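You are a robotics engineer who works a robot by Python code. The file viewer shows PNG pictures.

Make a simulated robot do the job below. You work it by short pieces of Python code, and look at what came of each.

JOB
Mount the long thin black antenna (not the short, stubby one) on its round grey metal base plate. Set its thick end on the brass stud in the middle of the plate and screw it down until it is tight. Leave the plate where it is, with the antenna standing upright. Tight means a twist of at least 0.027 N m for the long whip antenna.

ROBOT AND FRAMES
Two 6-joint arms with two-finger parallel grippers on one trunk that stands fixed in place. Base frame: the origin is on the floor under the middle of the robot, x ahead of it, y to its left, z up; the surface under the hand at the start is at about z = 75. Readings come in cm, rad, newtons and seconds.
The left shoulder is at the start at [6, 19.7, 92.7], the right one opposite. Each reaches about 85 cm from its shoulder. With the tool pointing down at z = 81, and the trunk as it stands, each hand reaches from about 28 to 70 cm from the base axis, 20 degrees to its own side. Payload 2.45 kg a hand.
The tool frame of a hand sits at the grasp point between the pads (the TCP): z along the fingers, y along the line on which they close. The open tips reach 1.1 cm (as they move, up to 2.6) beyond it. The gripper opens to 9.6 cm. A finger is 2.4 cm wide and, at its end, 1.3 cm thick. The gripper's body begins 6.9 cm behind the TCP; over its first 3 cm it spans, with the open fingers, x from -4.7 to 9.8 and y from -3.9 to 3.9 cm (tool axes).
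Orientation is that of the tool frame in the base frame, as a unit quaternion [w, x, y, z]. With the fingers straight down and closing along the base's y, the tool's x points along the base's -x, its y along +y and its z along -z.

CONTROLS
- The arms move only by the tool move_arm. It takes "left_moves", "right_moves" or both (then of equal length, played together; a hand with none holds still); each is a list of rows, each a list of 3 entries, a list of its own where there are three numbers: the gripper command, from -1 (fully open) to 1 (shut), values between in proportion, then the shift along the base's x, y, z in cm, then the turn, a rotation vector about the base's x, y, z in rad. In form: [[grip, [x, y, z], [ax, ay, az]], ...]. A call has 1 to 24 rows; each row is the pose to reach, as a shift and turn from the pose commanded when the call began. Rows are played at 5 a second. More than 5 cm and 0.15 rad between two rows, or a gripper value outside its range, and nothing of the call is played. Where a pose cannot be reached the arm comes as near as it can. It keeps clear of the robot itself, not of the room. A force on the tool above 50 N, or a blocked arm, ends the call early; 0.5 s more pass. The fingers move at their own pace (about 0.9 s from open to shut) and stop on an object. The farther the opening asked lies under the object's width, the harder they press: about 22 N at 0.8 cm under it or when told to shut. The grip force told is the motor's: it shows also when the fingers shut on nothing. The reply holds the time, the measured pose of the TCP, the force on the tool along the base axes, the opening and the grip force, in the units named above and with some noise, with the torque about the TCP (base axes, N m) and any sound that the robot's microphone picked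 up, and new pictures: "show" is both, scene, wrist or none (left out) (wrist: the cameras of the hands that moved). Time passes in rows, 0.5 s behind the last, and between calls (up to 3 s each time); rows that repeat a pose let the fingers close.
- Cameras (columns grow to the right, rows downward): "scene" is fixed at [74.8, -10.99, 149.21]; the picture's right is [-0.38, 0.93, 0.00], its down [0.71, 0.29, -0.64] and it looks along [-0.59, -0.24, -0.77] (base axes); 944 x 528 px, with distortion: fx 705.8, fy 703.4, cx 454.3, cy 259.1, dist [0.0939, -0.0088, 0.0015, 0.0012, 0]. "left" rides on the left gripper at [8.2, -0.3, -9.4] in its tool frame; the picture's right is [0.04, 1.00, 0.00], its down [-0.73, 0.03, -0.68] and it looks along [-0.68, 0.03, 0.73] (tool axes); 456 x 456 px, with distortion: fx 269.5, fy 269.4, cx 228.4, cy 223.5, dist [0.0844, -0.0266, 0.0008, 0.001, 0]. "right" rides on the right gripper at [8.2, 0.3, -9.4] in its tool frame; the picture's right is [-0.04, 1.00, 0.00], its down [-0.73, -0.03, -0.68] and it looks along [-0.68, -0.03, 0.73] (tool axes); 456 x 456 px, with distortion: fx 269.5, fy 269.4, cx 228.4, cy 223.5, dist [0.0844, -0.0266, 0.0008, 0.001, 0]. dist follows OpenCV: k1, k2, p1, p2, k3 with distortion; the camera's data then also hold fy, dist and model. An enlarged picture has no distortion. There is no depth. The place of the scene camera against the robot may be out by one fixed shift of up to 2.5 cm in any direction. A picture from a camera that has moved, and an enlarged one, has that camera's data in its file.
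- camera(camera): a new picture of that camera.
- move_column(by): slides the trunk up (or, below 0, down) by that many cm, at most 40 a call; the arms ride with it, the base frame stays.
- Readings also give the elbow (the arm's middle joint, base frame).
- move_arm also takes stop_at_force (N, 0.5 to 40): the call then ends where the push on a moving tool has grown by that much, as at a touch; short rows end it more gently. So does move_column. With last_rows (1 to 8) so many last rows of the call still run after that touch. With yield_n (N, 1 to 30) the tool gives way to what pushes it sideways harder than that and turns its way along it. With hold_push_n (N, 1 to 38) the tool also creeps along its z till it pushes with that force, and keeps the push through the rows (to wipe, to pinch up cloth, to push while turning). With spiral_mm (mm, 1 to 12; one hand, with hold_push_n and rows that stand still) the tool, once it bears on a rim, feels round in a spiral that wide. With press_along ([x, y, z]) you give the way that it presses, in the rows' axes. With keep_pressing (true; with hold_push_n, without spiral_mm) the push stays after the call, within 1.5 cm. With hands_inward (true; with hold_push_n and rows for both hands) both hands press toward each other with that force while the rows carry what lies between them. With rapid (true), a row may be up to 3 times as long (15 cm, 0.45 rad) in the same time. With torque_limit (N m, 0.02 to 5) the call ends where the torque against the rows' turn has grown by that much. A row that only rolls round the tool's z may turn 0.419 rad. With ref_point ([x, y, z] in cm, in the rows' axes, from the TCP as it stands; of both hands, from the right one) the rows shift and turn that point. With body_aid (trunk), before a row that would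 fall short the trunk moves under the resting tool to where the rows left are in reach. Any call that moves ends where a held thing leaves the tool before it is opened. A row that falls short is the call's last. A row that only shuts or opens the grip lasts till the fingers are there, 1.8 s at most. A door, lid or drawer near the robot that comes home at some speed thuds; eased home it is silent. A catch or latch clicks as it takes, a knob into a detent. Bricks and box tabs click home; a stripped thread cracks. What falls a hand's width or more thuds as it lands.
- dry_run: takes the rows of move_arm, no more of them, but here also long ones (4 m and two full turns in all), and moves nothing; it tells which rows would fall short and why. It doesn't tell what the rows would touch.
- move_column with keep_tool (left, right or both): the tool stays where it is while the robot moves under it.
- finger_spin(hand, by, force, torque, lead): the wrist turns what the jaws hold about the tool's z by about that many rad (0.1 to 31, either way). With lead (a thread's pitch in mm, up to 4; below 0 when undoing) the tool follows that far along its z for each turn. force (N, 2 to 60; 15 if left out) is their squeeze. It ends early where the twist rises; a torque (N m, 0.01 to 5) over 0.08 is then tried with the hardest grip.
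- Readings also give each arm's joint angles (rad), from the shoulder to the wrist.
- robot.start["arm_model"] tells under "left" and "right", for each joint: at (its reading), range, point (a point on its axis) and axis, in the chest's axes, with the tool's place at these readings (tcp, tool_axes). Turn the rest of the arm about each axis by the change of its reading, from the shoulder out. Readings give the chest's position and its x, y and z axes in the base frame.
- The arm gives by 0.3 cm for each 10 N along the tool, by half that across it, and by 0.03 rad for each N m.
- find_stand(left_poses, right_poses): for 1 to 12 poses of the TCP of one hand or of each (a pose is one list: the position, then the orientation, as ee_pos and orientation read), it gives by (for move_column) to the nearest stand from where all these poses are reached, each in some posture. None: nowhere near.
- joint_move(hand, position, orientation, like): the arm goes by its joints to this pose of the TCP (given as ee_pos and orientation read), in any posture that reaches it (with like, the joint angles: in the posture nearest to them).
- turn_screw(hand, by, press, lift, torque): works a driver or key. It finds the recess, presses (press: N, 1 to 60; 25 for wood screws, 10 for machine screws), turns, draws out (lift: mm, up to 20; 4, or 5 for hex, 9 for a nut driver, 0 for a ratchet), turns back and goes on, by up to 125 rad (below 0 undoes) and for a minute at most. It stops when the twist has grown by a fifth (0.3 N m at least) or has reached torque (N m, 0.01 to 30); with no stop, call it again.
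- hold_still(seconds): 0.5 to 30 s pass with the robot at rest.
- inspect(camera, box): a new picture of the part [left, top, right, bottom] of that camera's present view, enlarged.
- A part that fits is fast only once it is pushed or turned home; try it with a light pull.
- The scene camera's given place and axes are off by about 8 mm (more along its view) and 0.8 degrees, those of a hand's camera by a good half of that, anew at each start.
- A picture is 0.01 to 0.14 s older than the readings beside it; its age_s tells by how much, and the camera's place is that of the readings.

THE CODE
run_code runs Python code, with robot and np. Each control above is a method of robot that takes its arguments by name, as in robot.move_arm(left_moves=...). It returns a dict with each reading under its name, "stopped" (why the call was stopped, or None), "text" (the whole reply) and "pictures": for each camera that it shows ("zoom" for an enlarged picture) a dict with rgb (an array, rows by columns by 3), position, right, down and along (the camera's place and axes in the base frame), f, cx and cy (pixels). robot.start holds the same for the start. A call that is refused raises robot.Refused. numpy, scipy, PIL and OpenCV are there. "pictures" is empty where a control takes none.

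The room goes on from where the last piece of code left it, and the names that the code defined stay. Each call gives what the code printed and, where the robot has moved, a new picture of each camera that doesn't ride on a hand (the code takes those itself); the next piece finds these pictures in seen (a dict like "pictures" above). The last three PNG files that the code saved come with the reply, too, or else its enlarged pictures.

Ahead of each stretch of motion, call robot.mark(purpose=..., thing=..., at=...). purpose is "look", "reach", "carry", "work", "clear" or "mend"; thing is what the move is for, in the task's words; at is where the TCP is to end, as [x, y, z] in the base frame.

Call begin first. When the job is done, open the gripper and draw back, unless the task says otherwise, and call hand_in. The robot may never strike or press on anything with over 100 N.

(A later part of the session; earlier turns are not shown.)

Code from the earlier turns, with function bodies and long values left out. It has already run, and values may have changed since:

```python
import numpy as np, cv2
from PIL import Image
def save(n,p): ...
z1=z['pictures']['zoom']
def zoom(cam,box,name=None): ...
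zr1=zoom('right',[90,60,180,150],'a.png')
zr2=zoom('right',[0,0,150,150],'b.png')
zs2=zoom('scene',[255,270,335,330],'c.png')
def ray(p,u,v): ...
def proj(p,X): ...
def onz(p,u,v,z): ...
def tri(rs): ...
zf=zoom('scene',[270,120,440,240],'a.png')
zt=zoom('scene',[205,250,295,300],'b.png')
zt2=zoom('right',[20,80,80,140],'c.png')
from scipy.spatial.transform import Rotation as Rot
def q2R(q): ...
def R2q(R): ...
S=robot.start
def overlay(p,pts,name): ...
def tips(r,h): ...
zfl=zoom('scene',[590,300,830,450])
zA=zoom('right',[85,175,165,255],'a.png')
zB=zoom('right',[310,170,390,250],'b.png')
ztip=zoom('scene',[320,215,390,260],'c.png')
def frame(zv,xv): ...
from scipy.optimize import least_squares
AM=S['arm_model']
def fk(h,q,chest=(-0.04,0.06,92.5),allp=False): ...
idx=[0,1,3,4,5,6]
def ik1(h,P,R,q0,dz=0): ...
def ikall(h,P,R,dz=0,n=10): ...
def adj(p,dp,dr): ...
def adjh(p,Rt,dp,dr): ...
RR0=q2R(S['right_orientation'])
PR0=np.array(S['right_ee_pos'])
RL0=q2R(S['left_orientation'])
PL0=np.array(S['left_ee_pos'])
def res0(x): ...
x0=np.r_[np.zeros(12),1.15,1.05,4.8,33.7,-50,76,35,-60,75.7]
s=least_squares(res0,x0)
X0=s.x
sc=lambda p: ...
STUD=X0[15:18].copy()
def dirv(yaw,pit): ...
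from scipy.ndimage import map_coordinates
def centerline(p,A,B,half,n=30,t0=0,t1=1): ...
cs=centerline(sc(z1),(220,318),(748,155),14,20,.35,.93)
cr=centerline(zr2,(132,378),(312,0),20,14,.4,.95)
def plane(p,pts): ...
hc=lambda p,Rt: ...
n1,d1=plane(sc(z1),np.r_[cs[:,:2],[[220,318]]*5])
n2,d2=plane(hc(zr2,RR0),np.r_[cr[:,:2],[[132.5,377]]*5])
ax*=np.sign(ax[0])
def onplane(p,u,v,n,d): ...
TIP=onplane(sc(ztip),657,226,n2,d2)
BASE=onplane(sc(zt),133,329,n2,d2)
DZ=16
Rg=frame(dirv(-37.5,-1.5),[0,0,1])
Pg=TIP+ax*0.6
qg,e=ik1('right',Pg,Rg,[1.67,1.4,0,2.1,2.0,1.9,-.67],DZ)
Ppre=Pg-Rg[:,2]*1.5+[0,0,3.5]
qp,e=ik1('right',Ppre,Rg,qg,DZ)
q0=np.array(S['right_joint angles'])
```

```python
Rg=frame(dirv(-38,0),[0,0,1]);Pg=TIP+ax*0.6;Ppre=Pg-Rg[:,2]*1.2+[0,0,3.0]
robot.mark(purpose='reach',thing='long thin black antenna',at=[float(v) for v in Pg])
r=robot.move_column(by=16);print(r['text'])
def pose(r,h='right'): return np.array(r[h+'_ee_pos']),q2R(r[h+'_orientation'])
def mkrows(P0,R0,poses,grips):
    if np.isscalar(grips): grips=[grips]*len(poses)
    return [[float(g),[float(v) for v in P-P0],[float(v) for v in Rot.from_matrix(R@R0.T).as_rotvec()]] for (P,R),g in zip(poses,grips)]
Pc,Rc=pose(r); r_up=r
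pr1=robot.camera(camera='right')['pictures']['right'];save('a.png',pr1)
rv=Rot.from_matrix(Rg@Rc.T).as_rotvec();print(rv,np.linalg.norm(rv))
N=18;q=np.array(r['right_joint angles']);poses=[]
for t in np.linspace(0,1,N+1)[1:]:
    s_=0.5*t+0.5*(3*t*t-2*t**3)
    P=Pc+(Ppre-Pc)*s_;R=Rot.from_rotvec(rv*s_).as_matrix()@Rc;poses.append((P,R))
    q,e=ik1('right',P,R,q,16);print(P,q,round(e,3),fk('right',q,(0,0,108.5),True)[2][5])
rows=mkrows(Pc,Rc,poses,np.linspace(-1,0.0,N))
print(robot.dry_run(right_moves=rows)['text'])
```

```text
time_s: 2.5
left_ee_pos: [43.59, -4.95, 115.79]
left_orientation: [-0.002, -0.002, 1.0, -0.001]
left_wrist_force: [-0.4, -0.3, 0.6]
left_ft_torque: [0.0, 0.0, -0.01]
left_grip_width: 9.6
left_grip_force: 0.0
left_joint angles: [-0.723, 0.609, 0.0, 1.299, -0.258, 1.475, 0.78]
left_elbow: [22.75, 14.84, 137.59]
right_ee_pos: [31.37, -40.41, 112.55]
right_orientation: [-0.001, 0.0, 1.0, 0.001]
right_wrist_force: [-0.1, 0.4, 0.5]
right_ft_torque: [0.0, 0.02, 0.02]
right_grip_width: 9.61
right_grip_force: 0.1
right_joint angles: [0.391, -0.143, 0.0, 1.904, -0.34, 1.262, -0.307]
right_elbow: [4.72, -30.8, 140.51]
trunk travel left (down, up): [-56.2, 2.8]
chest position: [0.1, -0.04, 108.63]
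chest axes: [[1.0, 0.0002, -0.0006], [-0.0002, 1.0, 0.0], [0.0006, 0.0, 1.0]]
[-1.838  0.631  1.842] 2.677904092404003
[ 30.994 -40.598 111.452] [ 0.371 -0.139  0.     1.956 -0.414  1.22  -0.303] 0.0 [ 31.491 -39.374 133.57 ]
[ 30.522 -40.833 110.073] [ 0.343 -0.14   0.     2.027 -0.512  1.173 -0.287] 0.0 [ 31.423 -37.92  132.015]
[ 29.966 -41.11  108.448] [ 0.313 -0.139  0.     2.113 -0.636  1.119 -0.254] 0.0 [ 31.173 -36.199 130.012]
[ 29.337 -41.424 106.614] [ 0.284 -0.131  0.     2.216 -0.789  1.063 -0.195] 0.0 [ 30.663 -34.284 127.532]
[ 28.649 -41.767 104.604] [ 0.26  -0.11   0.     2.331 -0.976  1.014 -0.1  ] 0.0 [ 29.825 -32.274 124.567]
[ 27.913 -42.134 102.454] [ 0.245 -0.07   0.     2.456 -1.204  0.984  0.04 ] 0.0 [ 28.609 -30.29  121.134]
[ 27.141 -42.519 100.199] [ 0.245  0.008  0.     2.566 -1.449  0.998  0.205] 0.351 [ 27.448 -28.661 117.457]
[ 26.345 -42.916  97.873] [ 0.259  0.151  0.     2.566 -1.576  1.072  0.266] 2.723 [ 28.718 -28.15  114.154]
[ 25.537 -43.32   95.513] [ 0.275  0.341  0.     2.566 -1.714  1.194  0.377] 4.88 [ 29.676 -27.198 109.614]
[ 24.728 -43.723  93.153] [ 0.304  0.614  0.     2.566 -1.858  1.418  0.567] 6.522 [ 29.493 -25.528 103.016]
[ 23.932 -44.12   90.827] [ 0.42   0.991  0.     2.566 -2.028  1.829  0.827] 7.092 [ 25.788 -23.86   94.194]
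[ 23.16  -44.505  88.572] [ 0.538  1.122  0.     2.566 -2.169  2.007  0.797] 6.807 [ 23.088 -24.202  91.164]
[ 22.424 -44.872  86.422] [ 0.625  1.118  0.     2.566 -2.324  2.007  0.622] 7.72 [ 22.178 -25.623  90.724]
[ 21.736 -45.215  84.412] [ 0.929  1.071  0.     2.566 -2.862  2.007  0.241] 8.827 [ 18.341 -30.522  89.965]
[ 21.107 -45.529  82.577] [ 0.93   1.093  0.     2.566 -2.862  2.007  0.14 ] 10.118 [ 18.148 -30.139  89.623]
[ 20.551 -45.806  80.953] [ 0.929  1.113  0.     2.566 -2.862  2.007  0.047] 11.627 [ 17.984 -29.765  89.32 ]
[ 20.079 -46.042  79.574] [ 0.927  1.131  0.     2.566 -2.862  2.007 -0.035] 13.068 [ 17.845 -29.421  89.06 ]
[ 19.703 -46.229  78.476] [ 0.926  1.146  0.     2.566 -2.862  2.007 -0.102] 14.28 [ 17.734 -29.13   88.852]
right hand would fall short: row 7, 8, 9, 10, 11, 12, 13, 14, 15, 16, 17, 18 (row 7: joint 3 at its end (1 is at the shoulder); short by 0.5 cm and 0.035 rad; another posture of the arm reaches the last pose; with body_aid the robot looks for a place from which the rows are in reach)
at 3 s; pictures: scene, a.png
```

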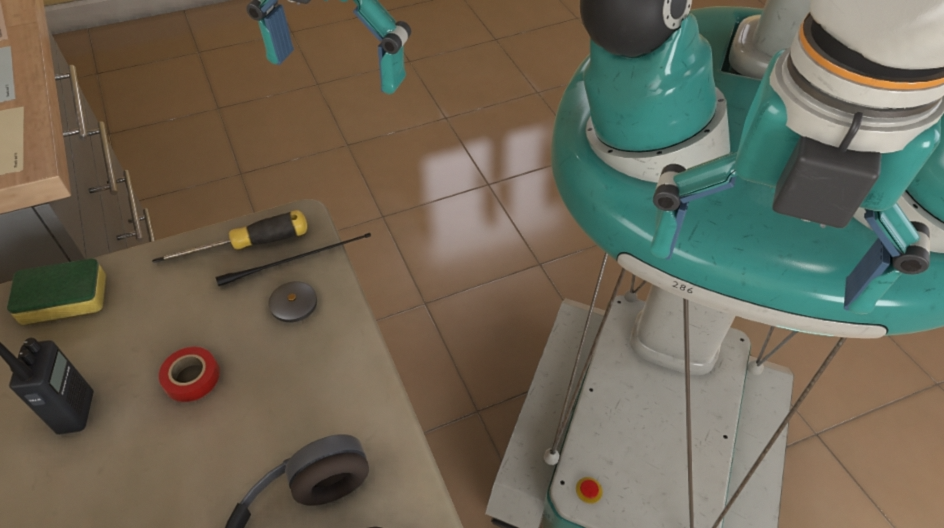

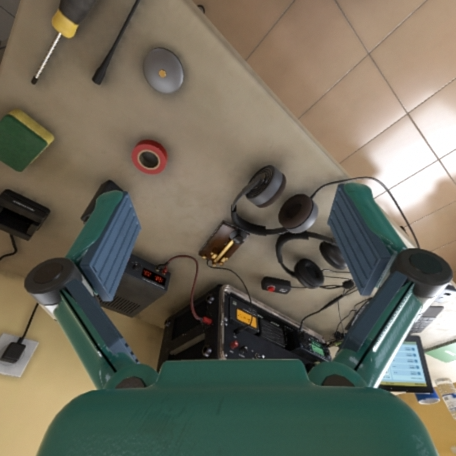

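```python
z1s=zoom('right',[125,32,201,108],'a.png'); z1b=zoom('right',[70,0,160,90],'b.png'); z1f=zoom('scene',[240,0,420,105],'c.png')
def optpath(qa,qb,n=12,dz=16.1,wj=0.6):
    rg=np.array(AM['right']['range'])[idx];lo=rg[:,0]+.02;hi=rg[:,1]-.02;hi[2]=2.45
    qa=np.array(qa);qb=np.array(qb)
    def Q(x):
        q=np.zeros((n+1,7));q[0]=qa;q[-1]=qb;q[1:-1][:,idx]=x.reshape(-1,6);return q
    cache={}
    def F(q):
        k=q.tobytes()
        if k not in cache: cache[k]=fk('right',q,(0.1,-0.04,92.5+dz))
        return cache[k]
    def f(x):
        q=Q(x);T=[F(k) for k in q];P=np.array([t[0] for t in T]);R=np.array([t[1] for t in T])
        return np.r_[np.diff(P,axis=0).ravel()/15,np.diff(R,axis=0).ravel()/1.414,wj*np.diff(q,axis=0).ravel()]
    x0=np.array([qa+(qb-qa)*t for t in np.linspace(0,1,n+1)[1:-1]])[:,idx].ravel()
    L=np.tile(lo,n-1);H=np.tile(hi,n-1)
    return Q(least_squares(f,np.clip(x0,L+1e-4,H-1e-4),bounds=(L,H),max_nfev=25).x)
from scipy.interpolate import CubicSpline
def path_poses(Qs,A,B,N,dz=16.1,ease=0.25):
    cs=CubicSpline(np.linspace(0,1,len(Qs)),Qs);ch=(0.1,-0.04,92.5+dz)
    Pa,Ra=fk('right',Qs[0],ch);Pb,Rb=fk('right',Qs[-1],ch)
    ea=Rot.from_matrix(A[1]@Ra.T).as_rotvec();eb=Rot.from_matrix(B[1]@Rb.T).as_rotvec();out=[]
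    for t in np.linspace(0,1,N+1)[1:]:
        s_=(1-ease)*t+ease*(3*t*t-2*t**3);P,R=fk('right',cs(s_),ch)
        out.append((P+(1-s_)*(A[0]-Pa)+s_*(B[0]-Pb),Rot.from_rotvec((1-s_)*ea+s_*eb).as_matrix()@R))
    return out
def steps(A,poses):
    L=[A]+poses
    return np.array([[np.linalg.norm(b[0]-a_[0]),Rot.from_matrix(b[1]@a_[1].T).magnitude()] for a_,b in zip(L,L[1:])])
qp,e=ik1('right',Ppre,Rg,qp,16.1);print(qp,e)
Qs=optpath(r_up['right_joint angles'],qp)
for q in Qs:
    P,R,pts=fk('right',q,(0,0,108.6),True);print(q,P,R[:,2],pts[5])
poses=path_poses(Qs,(Pc,Rc),(Ppre,Rg),24);print(steps((Pc,Rc),poses).T)
```

```text
[ 1.733  1.386  0.     2.262  1.887  1.982 -0.771] 2.4531298684836248e-14
[ 0.391 -0.143  0.     1.904 -0.34   1.262 -0.307] [ 31.261 -40.416 112.838] [-0.002  0.    -1.   ] [ 31.297 -40.418 134.998]
[ 0.601 -0.083  0.     1.891 -0.107  1.245 -0.38 ] [ 30.523 -41.    110.02 ] [ 0.018  0.213 -0.977] [ 30.121 -45.72  131.668]
[ 0.802 -0.008  0.     1.894  0.117  1.248 -0.458] [ 29.774 -41.595 107.186] [ 0.087  0.407 -0.909] [ 27.85  -50.614 127.335]
[ 0.99   0.086  0.     1.911  0.328  1.269 -0.535] [ 28.993 -42.203 104.336] [ 0.201  0.564 -0.801] [ 24.532 -54.696 122.086]
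[ 1.159  0.197  0.     1.939  0.523  1.303 -0.605] [ 28.168 -42.815 101.477] [ 0.352  0.665 -0.659] [ 20.369 -57.541 116.085]
[ 1.309  0.326  0.     1.975  0.701  1.345 -0.667] [ 27.297 -43.417  98.615] [ 0.522  0.694 -0.496] [ 15.724 -58.794 109.6  ]
[ 1.438  0.47   0.     2.016  0.867  1.394 -0.721] [ 26.387 -43.997  95.755] [ 0.692  0.644 -0.326] [ 11.06  -58.274 102.988]
[ 1.547  0.625  0.     2.058  1.025  1.45  -0.767] [ 25.442 -44.549  92.895] [ 0.839  0.518 -0.169] [  6.859 -56.025  96.639]
[ 1.637  0.786  0.     2.101  1.179  1.515 -0.803] [ 24.464 -45.065  90.033] [ 0.944  0.327 -0.04 ] [  3.54  -52.306  90.922]
[ 1.705  0.949  0.     2.144  1.336  1.594 -0.828] [ 23.441 -45.535  87.16 ] [0.995 0.091 0.046] [  1.397 -47.556  86.135]
[ 1.748  1.107  0.     2.186  1.501  1.694 -0.839] [ 22.349 -45.936  84.272] [ 0.983 -0.163  0.082] [  0.56  -42.323  82.467]
[ 1.76   1.255  0.     2.227  1.681  1.822 -0.826] [ 21.141 -46.218  81.369] [ 0.911 -0.408  0.064] [  0.955 -37.184  79.963]
[ 1.733  1.386  0.     2.262  1.887  1.982 -0.771] [ 19.743 -46.289  78.476] [ 0.788 -0.616 -0.   ] [  2.282 -32.645  78.477]
[[1.149 1.236 1.317 1.391 1.459 1.52  1.573 1.618 1.654 1.681 1.699 1.708
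  1.71  1.703 1.69  1.669 1.643 1.611 1.571 1.521 1.47  1.416 1.345 1.244]
 [0.113 0.122 0.129 0.137 0.144 0.15  0.156 0.161 0.166 0.169 0.172 0.174
  0.175 0.174 0.173 0.171 0.167 0.163 0.157 0.15  0.142 0.133 0.123 0.111]]
at 3 s; pictures: a.png, b.png, c.png
```

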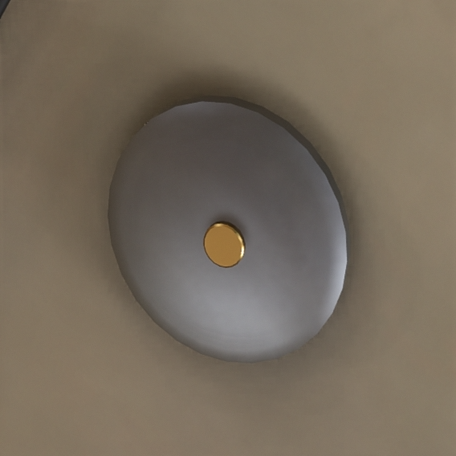

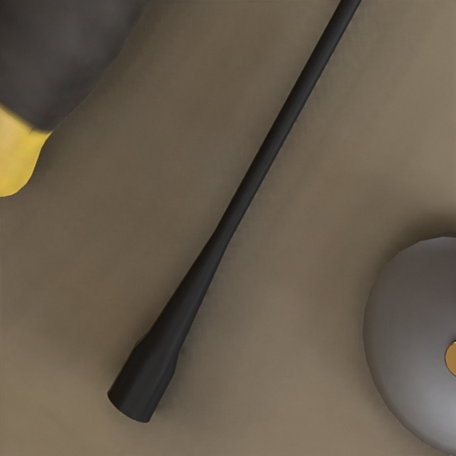

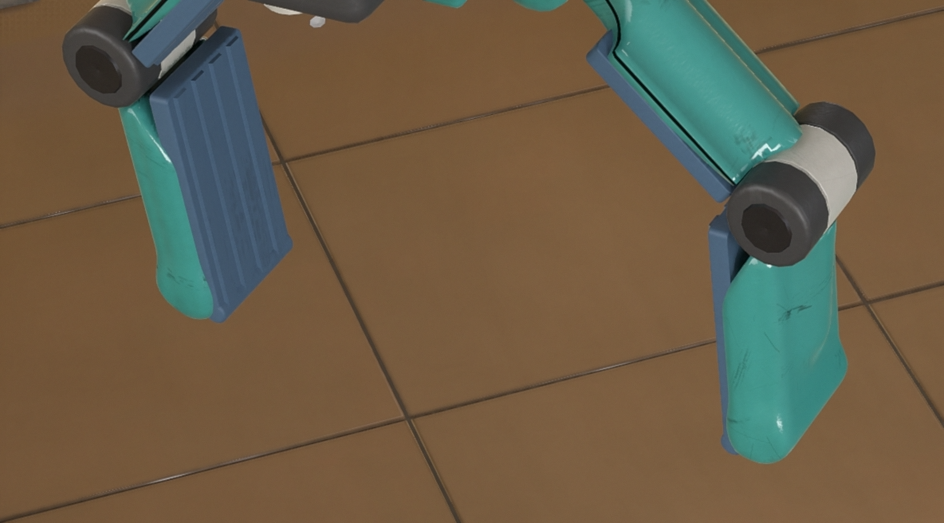

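```python
print(onz(sc(S['pictures']['scene']),70,190,90),onz(sc(S['pictures']['scene']),45,0,90))
N=28
poses=path_poses(Qs,(Pc,Rc),(Ppre,Rg),N,ease=0.15);print(steps((Pc,Rc),poses).max(0))
gr=np.interp(np.arange(N),[0,8,24,N],[-1,-1,0.45,0.45])
d=robot.dry_run(right_moves=mkrows(Pc,Rc,poses[1::2],gr[1::2]));print(d)
```

```text
[ 38.067 -74.071  90.   ] [   8.06  -103.944   90.   ]
[1.401 0.143]
{'stopped': None, 'text': 'right hand would fall short: row 12, 13, 14 (row 12: joint 3 at its end (1 is at the shoulder); short by 1.1 cm and 2.548 rad; another posture of the arm reaches the last pose; with body_aid the robot looks for a place from which the rows are in reach)', 'right hand would fall short': 'row 12, 13, 14 (row 12: joint 3 at its end (1 is at the shoulder); short by 1.1 cm and 2.548 rad; another posture of the arm reaches the last pose; with body_aid the robot looks for a place from which the rows are in reach)', 'pictures': {}}
at 3 s; pictures: scene
```

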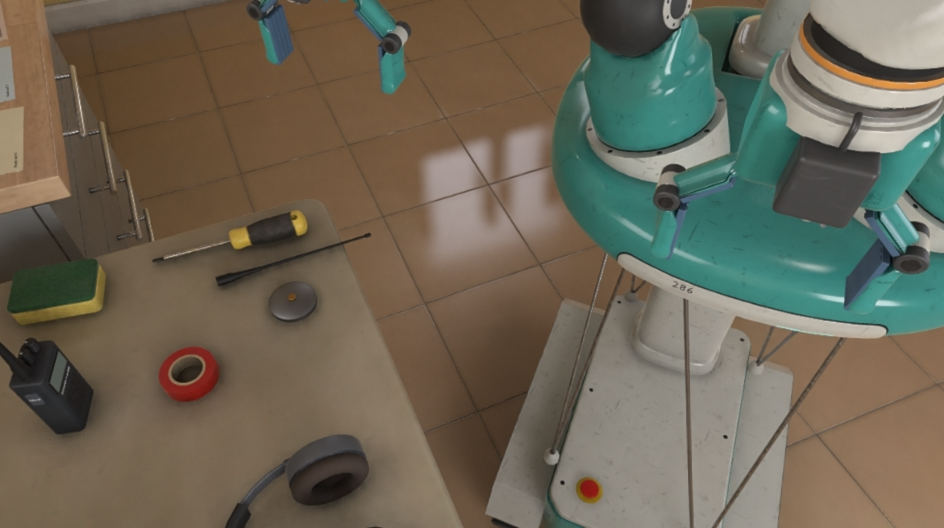

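```python
def mkrows(P0,R0,poses,grips):
    if np.isscalar(grips): grips=[grips]*len(poses)
    out=[];prev=np.zeros(3)
    for (P,R),g in zip(poses,grips):
        v=Rot.from_matrix(R@R0.T).as_rotvec();n=np.linalg.norm(v)
        if n>1e-9: v=min([v+k*2*np.pi*v/n for k in(-1,0,1)],key=lambda w:np.linalg.norm(w-prev))
        prev=v;out.append([float(g),[float(x) for x in P-P0],[float(x) for x in v]])
    return out
rows=mkrows(Pc,Rc,poses[1::2],gr[1::2]);print(np.array([r_[2] for r_ in rows]))
print(robot.dry_run(right_moves=mkrows(Pc,Rc,poses[1::2]+[(Pg,Rg)],list(gr[1::2])+[.45]))['text'])
print(robot.dry_run(right_moves=mkrows(Pc,Rc,poses[:20],gr[:20]))['text'])
print(np.linalg.norm(np.diff(np.array([r_[2] for r_ in mkrows(Pc,Rc,poses[:20],gr[:20])]),axis=0),axis=1))
```

```text
[[ 0.163  0.002 -0.147]
 [ 0.335 -0.002 -0.304]
 [ 0.518 -0.012 -0.471]
 [ 0.71  -0.033 -0.645]
 [ 0.909 -0.065 -0.825]
 [ 1.114 -0.11  -1.01 ]
 [ 1.319 -0.167 -1.199]
 [ 1.522 -0.235 -1.39 ]
 [ 1.718 -0.315 -1.582]
 [ 1.905 -0.404 -1.773]
 [ 2.079 -0.503 -1.961]
 [ 2.235 -0.61  -2.144]
 [ 2.368 -0.726 -2.319]
 [ 2.475 -0.849 -2.48 ]]
every row is in reach
every row is in reach
[0.111 0.115 0.119 0.122 0.125 0.129 0.131 0.134 0.137 0.139 0.14  0.142
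 0.143 0.143 0.144 0.143 0.143 0.142 0.14 ]
at 3 s; pictures: scene
```

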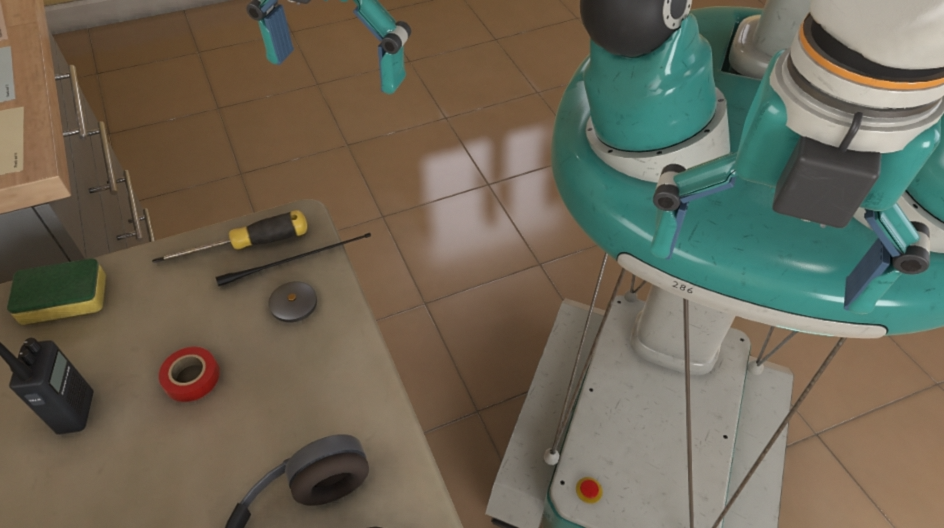

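```python
CMD=[Pc.copy(),Rc.copy()]
def go(poses,grips,**kw):
    global last
    r=robot.move_arm(right_moves=mkrows(CMD[0],CMD[1],poses,grips),**kw);last=r
    CMD[0],CMD[1]=poses[-1][0].copy(),poses[-1][1].copy()
    brief(r);return r
def brief(r):
    print('\n'.join(l for l in r['text'].split('\n') if not l.startswith(('left_','chest axes','trunk'))),'| stopped:',r['stopped'])
robot.mark(purpose='reach',thing='long thin black antenna',at=[float(v) for v in Pg])
r2=go(poses[:22],gr[:22],show='wrist')
pr2=r2['pictures']['right'];save('a.png',pr2)
def zat(cam,pic,X,half=38,name=None,asp=1.0):
    u,v=proj(pic,X);H,W=pic['rgb'].shape[:2];hw=half*asp
    u=np.clip(u,hw,W-hw);v=np.clip(v,half,H-half)
    return zoom(cam,[int(u-hw),int(v-half),int(u+hw),int(v+half)],name)
P2,R2=pose(r2);print(P2-CMD[0],proj(hc(pr2,R2),STUD),proj(hc(pr2,R2),TIP))
```

```text
time_s: 7.5
right_ee_pos: [22.72, -45.88, 85.49]
right_orientation: [0.173, 0.67, 0.119, 0.712]
right_wrist_force: [1.0, -0.6, -0.1]
right_ft_torque: [0.0, 0.01, -0.02]
right_grip_width: 3.92
right_grip_force: 0.1
right_joint angles: [1.737, 1.037, 0.0, 2.176, 1.433, 1.651, -0.836]
right_elbow: [1.15, -52.97, 111.31]
right joints allow a turn about the tool's z of: [3.84, -2.094]
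chest position: [0.08, -0.04, 108.63] | stopped: None
[-0.064 -0.142  0.124] [233.907 228.234] [188.157 374.596]
at 7 s; pictures: scene, a.png
```

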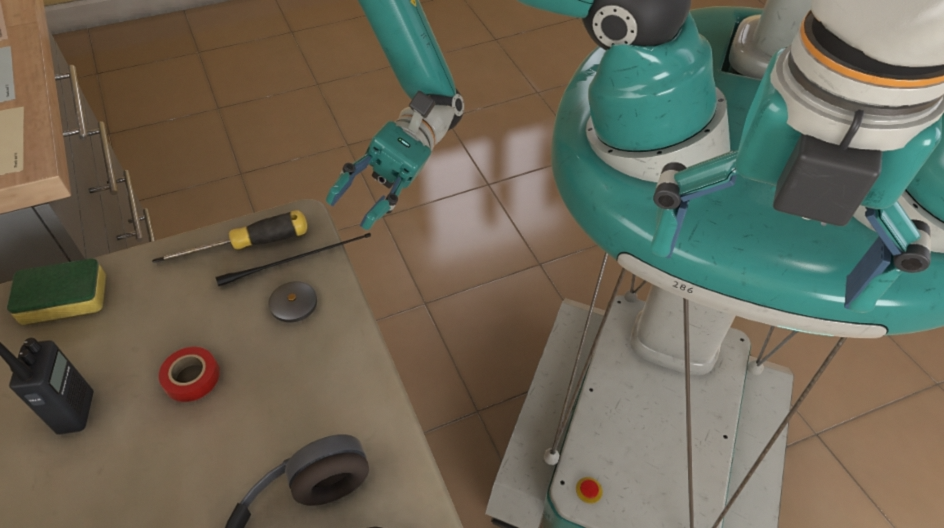

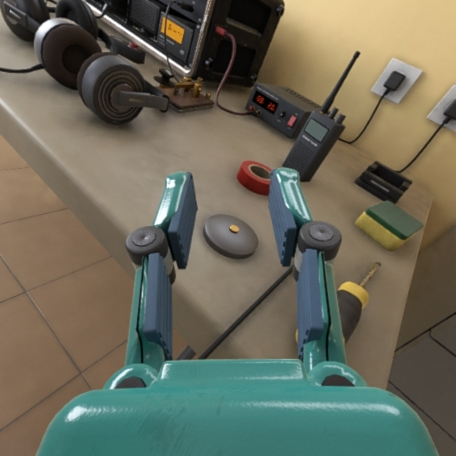

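```python
z2s=zat('right',hc(pr2,R2),STUD,38,'a.png')
SC=sc(S['pictures']['scene'])
z2f=zoom('scene',[290,155,447,243],'b.png')
r3=go(poses[22:],gr[22:],show='wrist')
pr3=r3['pictures']['right'];P3,R3=pose(r3);overlay(hc(pr3,R3),[TIP,BASE,STUD],'c.png');print(P3-CMD[0],Rot.from_matrix(R3@CMD[1].T).as_rotvec())
```

```text
time_s: 9.7
right_ee_pos: [19.75, -46.2, 78.69]
right_orientation: [0.23, 0.67, -0.229, 0.667]
right_wrist_force: [0.3, -0.2, -0.5]
right_ft_torque: [0.0, 0.0, 0.01]
right_grip_width: 2.68
right_grip_force: 0.0
right_joint angles: [1.738, 1.375, 0.0, 2.281, 1.88, 1.979, -0.782]
right_elbow: [0.43, -51.57, 100.32]
right joints allow a turn about the tool's z of: [3.665, -2.094]
chest position: [0.07, -0.04, 108.63] | stopped: None
[0.047 0.029 0.214] [0.    0.004 0.002]
at 10 s; pictures: scene, a.png, b.png, c.png
```

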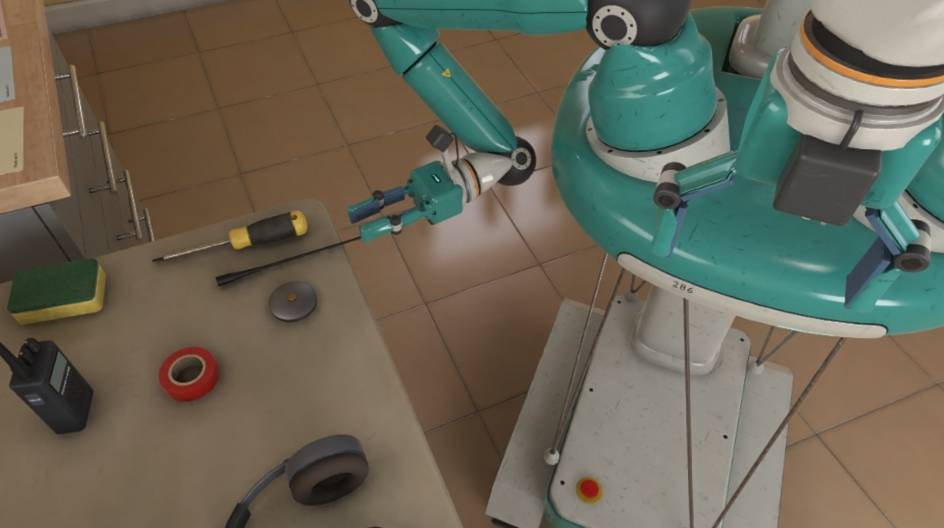

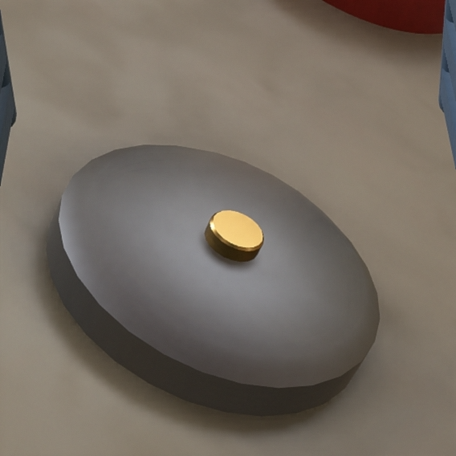

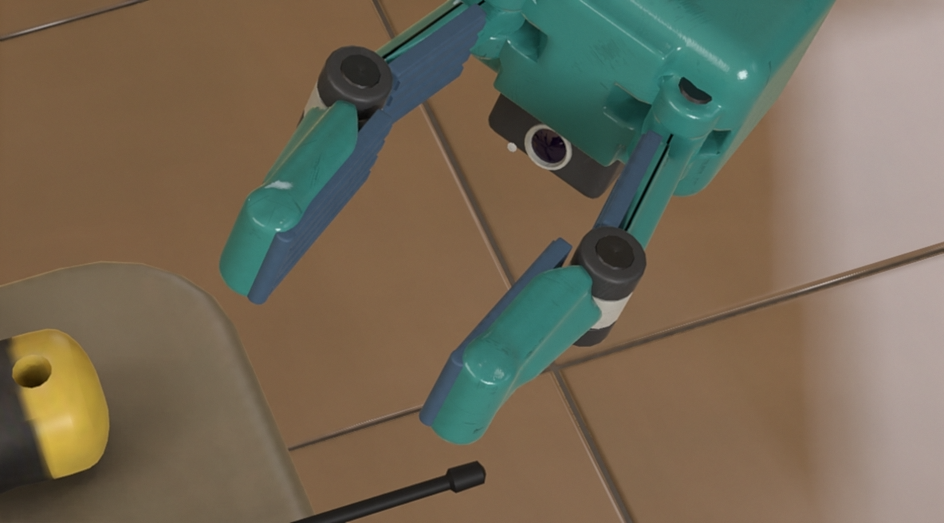

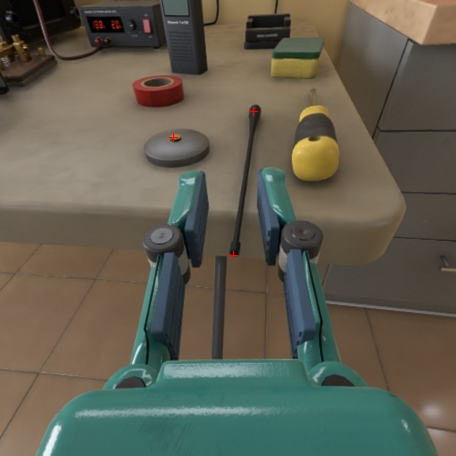

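```python
H3=hc(pr3,R3)
z3t=zoom('right',[180,160,290,270],'a.png')
z3b=zat('right',H3,BASE,38);z3s=zat('right',H3,STUD,38)
Image.fromarray(np.hstack([z3b['rgb'],z3s['rgb']])).save('b.png')
z3f=zoom('scene',[300,170,457,258],'c.png')
print(proj(hc(z3t,R3),TIP),proj(hc(z3b,R3),BASE),proj(hc(z3s,R3),STUD),proj(hc(z2s,R2),STUD),proj(hc(z1s,Rc),STUD))
```

```text
[221.157 395.553] [231.025 226.902] [228.628 227.727] [233.476 229.644] [212.724 242.075]
at 10 s; pictures: a.png, b.png, c.png
```

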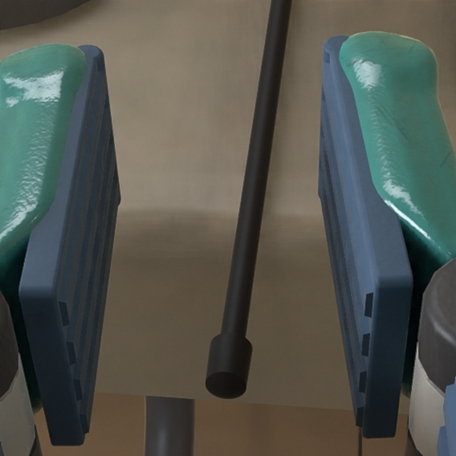

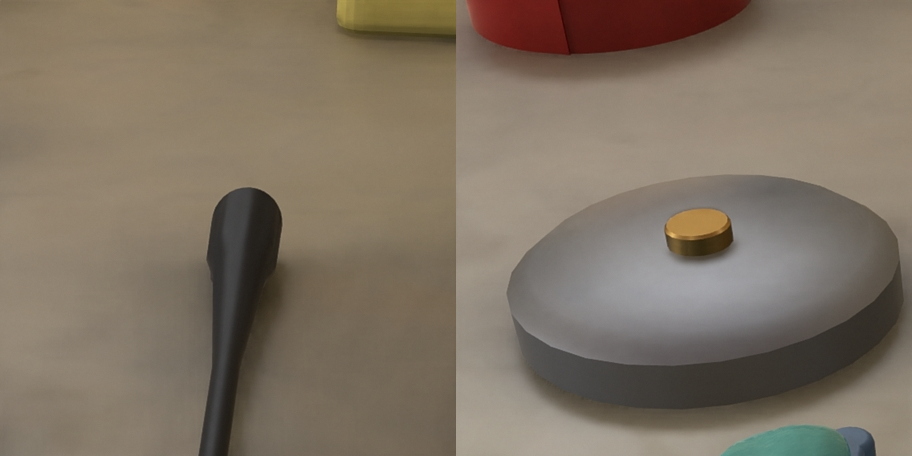

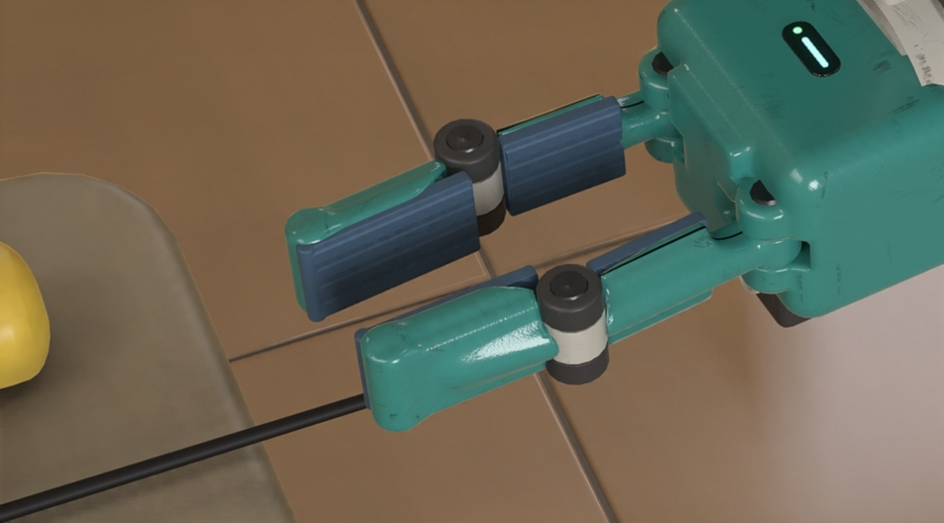

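```python
ST={0:S,1:r_up,2:r2,3:r3}
# (picture, camera, station, feature, uv, sigma)
OBS=[(zr1,'h',0,'stud',(231,276),1),(z1s,'h',1,'stud',(223,245),1),(z2s,'h',2,'stud',(236.5,229.5),1),(z3s,'h',3,'stud',(242,222.5),1),(zs2,'s',0,'stud',(442,232),1.5),
(zt2,'h',0,'base',(187,336),3),(z1b,'h',1,'base',(129,406),2),(z3b,'h',3,'base',(246.5,222),2),(zt,'s',0,'base',(133,329),2),
(z3t,'h',3,'tip',(226,386),2),(ztip,'s',0,'tip',(656,226),2)]
for pic,cam,st,L in [(zf,'s',0,[(-1,-1,0,277,320),(1,-1,0,326,255),(-1,1,0,642,431)]),(z1f,'s',1,[(-1,-1,0,222,322),(1,-1,0,293,246),(-1,1,0,722,447)]),
 (zA,'h',0,[(1,-1,0,243,94),(-1,-1,0,318,310)]),(zB,'h',0,[(1,1,0,165,79),(-1,1,0,104,308)]),
 (z2f,'s',2,[(1,1,0,291,238),(-1,1,0,262,304),(1,-1,0,451,355),(-1,-1,0,419,420),(1,-1,1,560,238)]),
 (z3f,'s',3,[(1,1,0,312,250),(-1,1,0,319,321),(1,1,1,471,178),(-1,1,1,480,250)]),
 (z3t,'h',3,[(1,1,0,325,38),(-1,1,0,318,195),(1,1,1,375,285),(-1,1,1,363,438),(1,-1,0,102,47),(-1,-1,0,121,202),(1,-1,1,56,293),(-1,-1,1,84,445)])]:
    for sx,sy,bk,u,v in L: OBS.append((pic,cam,st,(sx,sy,bk),(u,v),3.5))
def unpack(x):
    d=dict(sp=x[0:3],sr=x[3:6],hp=x[6:9],hr=x[9:12],hw=x[12],tzo=x[13],tzc=x[14],L=x[15],dw=x[16],stud=x[17:20],base=x[20:23],tip=x[23:26])
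    d['e']={k:x[26+6*i:32+6*i] for i,k in enumerate(ST)};return d
def stp(d,st):
    P,R=pose(ST[st]);e=d['e'][st];return P+e[:3],Rot.from_rotvec(e[3:]).as_matrix()@R
def cam_(d,pic,cam,st):
    if cam=='s': return adj(pic,d['sp'],d['sr'])
    P,R=pose(ST[st]);e=d['e'][st];p=adjh(pic,R,d['hp'],d['hr'])
    return adj(p,e[:3]+np.cross(e[3:],p['position']-P),e[3:])
def res1(x):
    d=unpack(x)
    r=list(d['sp']/1.2)+list(d['sr']/0.009)+list(d['hp']/0.28)+list(d['hr']/0.005)+[(d['hw']-1.15)/.1,(d['tzo']-1.05)/.1,(d['tzc']-2.5)/.15,d['dw']/.05]
    for k in ST: r+=list(d['e'][k][:3]/0.08)+list(d['e'][k][3:]/0.003)
    for pic,cam,st,ft,uv,sg in OBS:
        if isinstance(ft,str): X=d[ft]
        else:
            P,R=stp(d,st);w=ST[st]['right_grip_width']
            X=P+R@np.array([ft[0]*d['hw'],ft[1]*(w/2+d['dw']),(d['tzo'] if w>9 else d['tzc'])-ft[2]*d['L']])
        r+=list((proj(cam_(d,pic,cam,st),X)-uv)/sg)
    return np.array(r)
s=least_squares(res1,np.r_[X0[:12],1.2,1.05,2.5,4,0,STUD,BASE,TIP,np.zeros(6*len(ST))]);D=unpack(s.x)
for k,v in D.items():print(k,v)
print(np.sqrt(np.diag(np.linalg.inv(s.jac.T@s.jac)))[:26],s.cost,len(s.fun),np.abs(s.fun).max())
P3t,R3t=stp(D,3);tl=lambda X:R3t.T@(X-P3t)
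print('tool: tip',tl(D['tip']),'base',tl(D['base']))
sc=lambda p:adj(p,D['sp'],D['sr']);hc=lambda p,Rt:adjh(p,Rt,D['hp'],D['hr'])
zt_=D['base'][2]-0.7
for z in (zt_,zt_-.5): print('edge',tl(onz(sc(z3f),228,358,z)),tl(onz(sc(z3f),298,520,z)))
print('edge h',tl(onz(cam_(D,z3t,'h',3),190,225,zt_-.1)))
```

```text
sp [ 1.075  0.012 -0.503]
sr [-0.004  0.002 -0.   ]
hp [ 0.264 -0.199 -0.01 ]
hr [0. 0. 0.]
hw 1.217776819966084
tzo 1.0302651953456143
tzc 2.386808917691194
L 4.253715852424916
dw 0.09874396104665968
stud [ 33.961 -50.733  76.318]
base [ 35.016 -61.333  75.579]
tip [ 20.13  -46.535  75.652]
e {0: array([-0.043,  0.036,  0.064,  0.002, -0.001, -0.001]), 1: array([-0.019, -0.09 ,  0.022, -0.002,  0.002, -0.   ]), 2: array([ 0.069,  0.034, -0.072, -0.004, -0.002, -0.003]), 3: array([-0.012,  0.02 , -0.011,  0.001,  0.002,  0.005])}
[0.338 0.278 0.273 0.002 0.003 0.003 0.056 0.03  0.088 0.002 0.003 0.002
 0.013 0.067 0.067 0.04  0.015 0.07  0.057 0.078 0.085 0.087 0.101 0.081
 0.068 0.08 ] 40.304065700078894 116 2.4061485249069716
tool: tip [-3.024  0.032  0.545] base [-2.98   2.663 21.37 ]
edge [-3.787  3.763  4.033] [-3.767 -1.644  4.692]
edge [-4.29   4.208  3.907] [-4.269 -1.236  4.571]
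edge h [-3.869 -0.519  4.897]
at 10 s; pictures: none, as the robot has not moved
```

```python
def line(P1,R1=None,n=4):
    P0,R0=CMD; R1=R0 if R1 is None else R1; rv=Rot.from_matrix(R1@R0.T).as_rotvec()
    return [(P0+(P1-P0)*t,Rot.from_rotvec(rv*t).as_matrix()@R0) for t in np.linspace(0,1,n+1)[1:]]
Pg=CMD[0]+R3t@np.array([-3.02,0.15,1.08])
robot.mark(purpose='reach',thing='long thin black antenna',at=[float(v) for v in Pg])
print(robot.dry_run(right_moves=mkrows(*CMD,line(Pg,n=5),.45))['text'])
r4=go(line(Pg,n=5),[.5,.55,.6,.6,.6],show='wrist',stop_at_force=4)
pr4=r4['pictures']['right'];P4,R4=pose(r4)
z4t=zoom('right',[185,150,285,250]);overlay(hc(z4t,R4),[D['tip']],'a.png')
z4f=zoom('scene',[300,185,457,273],'b.png')
z4b=zat('right',hc(pr4,R4),BASE,38);z4s=zat('right',hc(pr4,R4),STUD,38)
Image.fromarray(np.hstack([z4b['rgb'],z4s['rgb']])).save('c.png')
print(R4.T@(D['tip']-P4),R4.T@(D['base']-P4))
```

```text
every row is in reach
time_s: 11.4
right_ee_pos: [20.5, -47.13, 75.65]
right_orientation: [0.23, 0.669, -0.229, 0.668]
right_wrist_force: [0.2, -1.0, -0.2]
right_ft_torque: [0.03, 0.01, 0.0]
right_grip_width: 1.86
right_grip_force: 0.0
right_joint angles: [1.698, 1.431, 0.0, 2.162, 1.941, 1.976, -0.712]
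right_elbow: [1.75, -51.52, 98.27]
right joints allow a turn about the tool's z of: [3.665, -2.269]
chest position: [0.07, -0.05, 108.63] | stopped: None
[ 0.002 -0.242 -0.657] [-0.058  2.292 20.179]
at 11 s; pictures: scene, a.png, b.png, c.png
```

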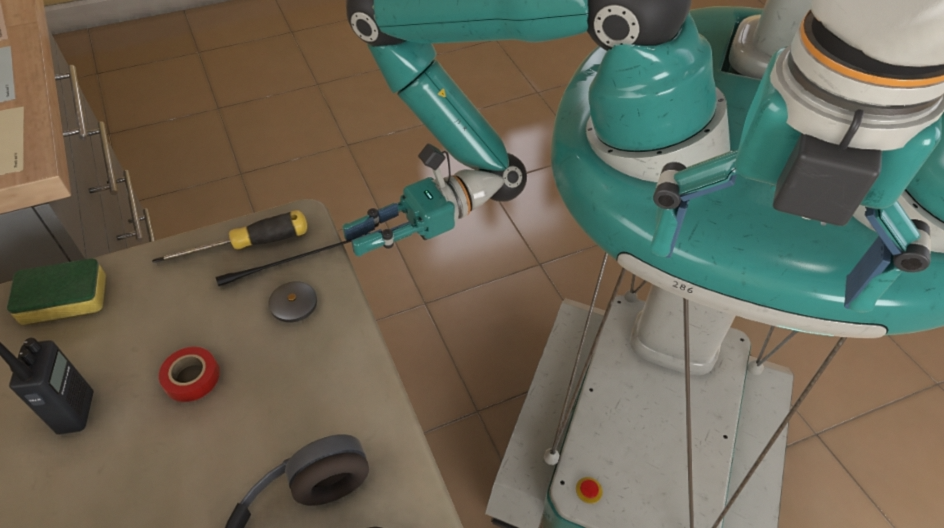

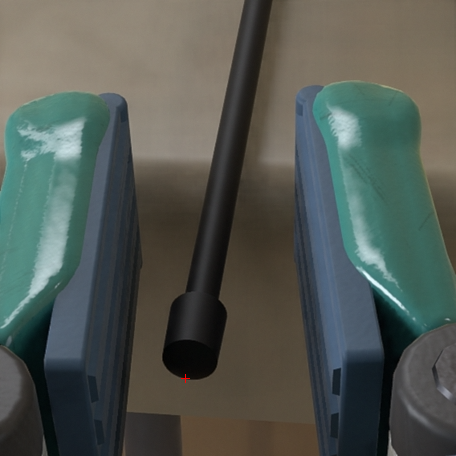

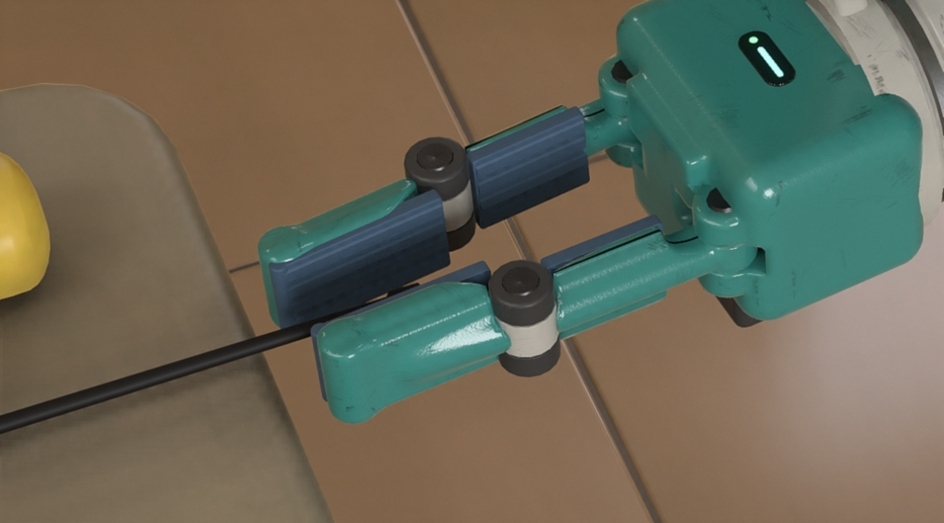

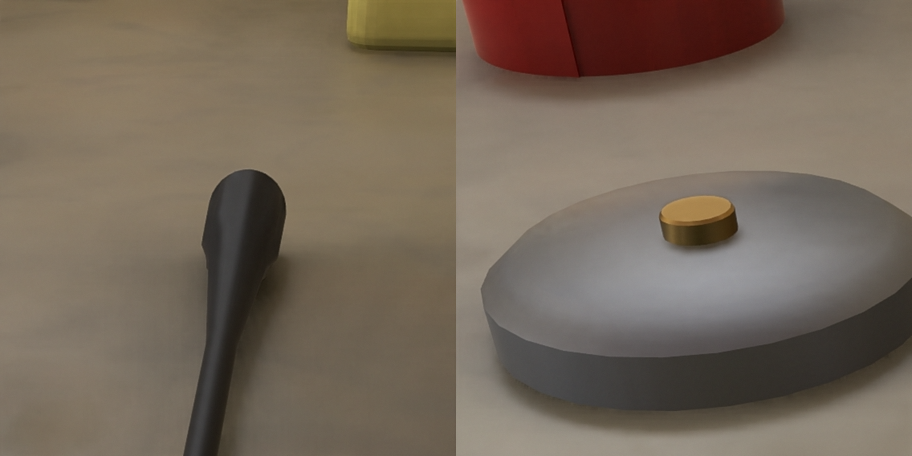

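```python
ST[4]=r4
OBS+= [(z4t,'h',4,'tip',(188,363),2),(z4b,'h',4,'base',(248,210),2),(z4s,'h',4,'stud',(697-456,209),1)]
for pic,cam,st,L in [(z4f,'s',4,[(1,1,0,282,264),(1,1,1,442,194),(-1,1,1,451,264),(1,-1,0,311,328),(1,-1,1,484,261)]),
 (z4t,'h',4,[(1,1,0,297,89),(-1,1,0,296,258),(1,1,1,343,357),(1,-1,0,127,96),(-1,-1,0,142,263),(1,-1,1,85,364)])]:
    for sx,sy,bk,u,v in L: OBS.append((pic,cam,st,(sx,sy,bk),(u,v),3.5))
s=least_squares(res1,np.r_[s.x,np.zeros(6)]);D=unpack(s.x)
for k,v in D.items():print(k,v)
print(s.cost,len(s.fun),np.abs(s.fun).max())
P4t,R4t=stp(D,4);tl=lambda X:R4t.T@(X-P4t)
print('tool: tip',tl(D['tip']),'base',tl(D['base']))
```

```text
sp [ 1.007 -0.012 -0.146]
sr [-0.003 -0.003 -0.002]
hp [ 0.256 -0.244 -0.048]
hr [ 0.001 -0.    -0.002]
hw 1.2300558452647476
tzo 0.9738267054919838
tzc 2.4586303655676365
L 4.312864680281203
dw 0.10047910737013228
stud [ 34.031 -50.791  76.281]
base [ 35.082 -61.43   75.552]
tip [ 20.19  -46.57   75.585]
e {0: array([-0.031,  0.03 ,  0.058,  0.002, -0.   , -0.002]), 1: array([-0.039, -0.091,  0.058, -0.002,  0.002, -0.001]), 2: array([ 0.092,  0.038, -0.041, -0.005, -0.003, -0.004]), 3: array([ 0.023, -0.012, -0.011,  0.   ,  0.001,  0.002]), 4: array([-0.049,  0.035, -0.063,  0.002,  0.004,  0.006])}
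111.0012555966099 150 4.057282149944188
tool: tip [-0.004 -0.256 -0.527] base [ 0.061  2.439 20.337]
at 11 s; pictures: none, as the robot has not moved
```

```python
r5=go(line(CMD[0],n=1),1,show='wrist')
pr5=r5['pictures']['right'];P5,R5=pose(r5)
z5t=zoom('right',[185,150,285,250]);z5b=zat('right',hc(pr5,R5),P5+R5@[0,1,20.3],38)
Image.fromarray(np.hstack([pr5['rgb'],z5t['rgb'],z5b['rgb']])).save('a.png')
z5f=zoom('scene',[200,185,440,330],'b.png')
```

```text
time_s: 12.2
right_ee_pos: [20.52, -47.14, 75.64]
right_orientation: [0.231, 0.67, -0.229, 0.668]
right_wrist_force: [-0.9, -0.5, -0.4]
right_mean force: [-0.17, -0.42, -0.05]
right_ft_torque: [0.02, 0.0, -0.01]
right_grip_width: 1.28
right_grip_force: 21.8
right_joint angles: [1.696, 1.431, 0.0, 2.162, 1.943, 1.976, -0.712]
right_elbow: [1.72, -51.5, 98.34]
right joints allow a turn about the tool's z of: [3.665, -2.269]
chest position: [0.07, -0.05, 108.63] | stopped: None
at 12 s; pictures: scene, a.png, b.png
```

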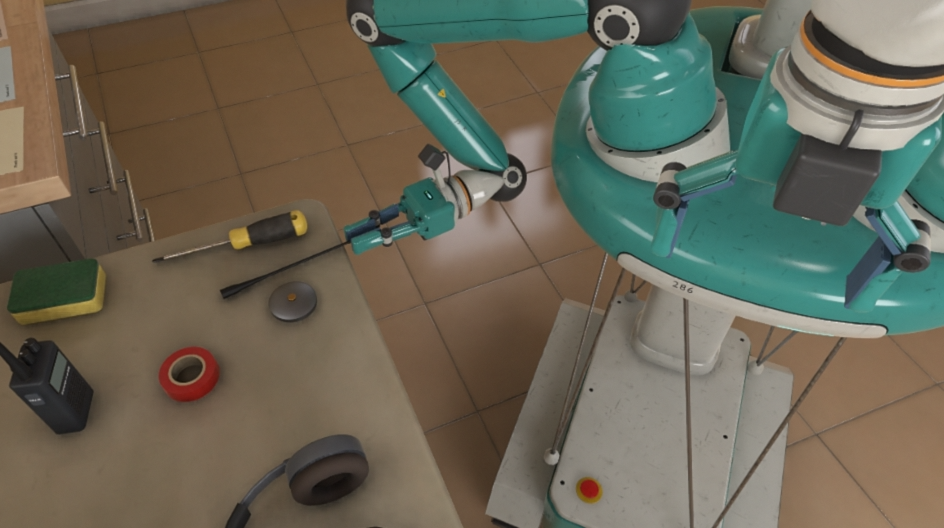

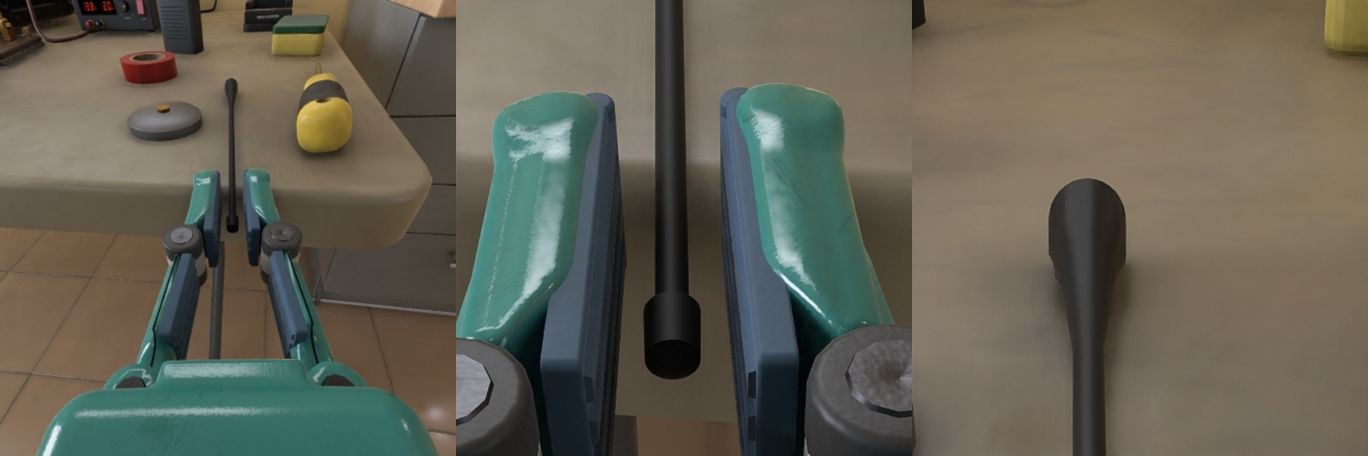

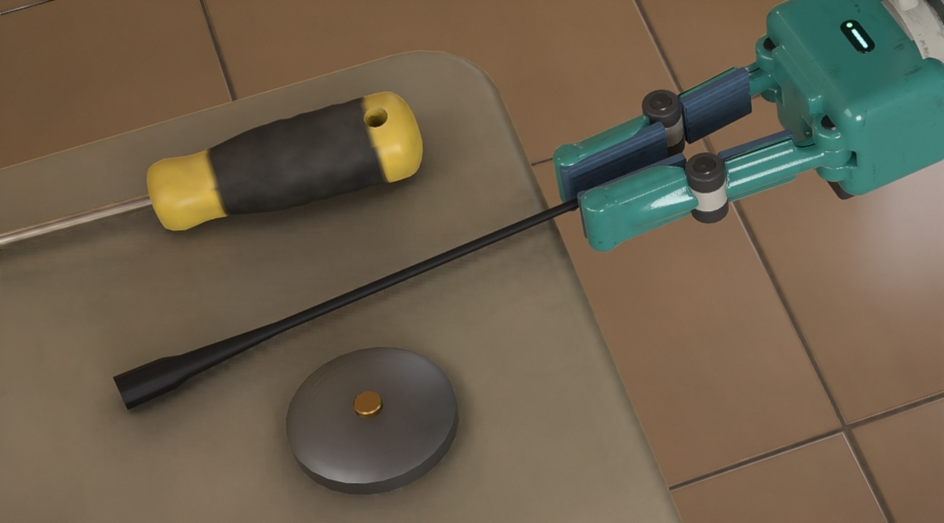

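```python
STUD=D['stud'].copy();LB=20.5
Ru=frame([0,0,-1],dirv(-60,0));Pu=STUD+[0,0,LB+1.5]
qu,e=ik1('right',Pu,Ru,[.73,.25,0,1.85,-.35,.8,-2.6],16.1);print(qu,e)
Qs=optpath(r5['right_joint angles'],qu,wj=0.35)
for q in Qs:
    P,R,pts=fk('right',q,(0,0,108.6),True);print(q,P,'base',P+LB*R[:,2],'w',pts[5])
```

```text
[ 0.732  0.225  0.     1.833 -0.339  0.874 -2.634] 1.912553126759825e-14
[ 1.696  1.431  0.     2.162  1.943  1.976 -0.712] [ 20.442 -47.1    75.947] base [ 36.645 -59.659  75.931] w [  2.929 -33.523  75.965]
[ 1.698  1.439  0.     1.979  1.678  1.984 -0.905] [ 21.695 -46.915  78.001] base [ 39.68  -55.56   82.698] w [  2.255 -37.568  72.925]
[ 1.665  1.41   0.     1.802  1.454  1.987 -1.068] [ 22.884 -46.663  80.04 ] base [ 41.569 -49.703  87.906] w [  2.686 -43.375  71.538]
[ 1.606  1.352  0.     1.645  1.256  1.987 -1.228] [ 24.035 -46.409  82.039] base [ 42.097 -43.028  91.128] w [  4.511 -50.06   72.214]
[ 1.53   1.277  0.     1.507  1.072  1.987 -1.394] [ 25.142 -46.235  83.989] base [ 41.124 -36.574  92.442] w [  7.864 -56.676  74.849]
[ 1.439  1.193  0.     1.383  0.89   1.987 -1.569] [ 26.187 -46.243  85.888] base [ 38.742 -31.269  92.084] w [ 12.614 -62.428  79.187]
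[ 1.339  1.1    0.     1.284  0.706  1.975 -1.754] [ 27.198 -46.487  87.739] base [ 35.426 -27.88   90.262] w [ 18.303 -66.598  85.008]
[ 1.233  0.982  0.     1.243  0.519  1.912 -1.948] [ 28.237 -46.881  89.526] base [ 32.095 -26.894  87.099] w [ 24.065 -68.487  92.146]
[ 1.123  0.843  0.     1.266  0.338  1.794 -2.135] [ 29.318 -47.445  91.268] base [ 29.427 -28.509  83.415] w [ 29.2   -67.916  99.751]
[ 1.011  0.689  0.     1.349  0.168  1.622 -2.302] [ 30.449 -48.164  92.993] base [ 28.019 -32.451  80.053] w [ 33.077 -65.153 106.977]
[ 0.903  0.529  0.     1.481  0.005  1.406 -2.442] [ 31.626 -49.001  94.728] base [ 28.272 -38.073  77.711] w [ 35.253 -60.817 113.12 ]
[ 0.805  0.372  0.     1.648 -0.159  1.154 -2.552] [ 32.838 -49.909  96.488] base [ 30.331 -44.515  76.87 ] w [ 35.552 -55.744 117.693]
[ 0.732  0.225  0.     1.833 -0.339  0.874 -2.634] [ 34.071 -50.851  98.281] base [ 34.071 -50.851  77.781] w [ 34.076 -50.855 120.441]
at 12 s; pictures: none, as the robot has not moved
```

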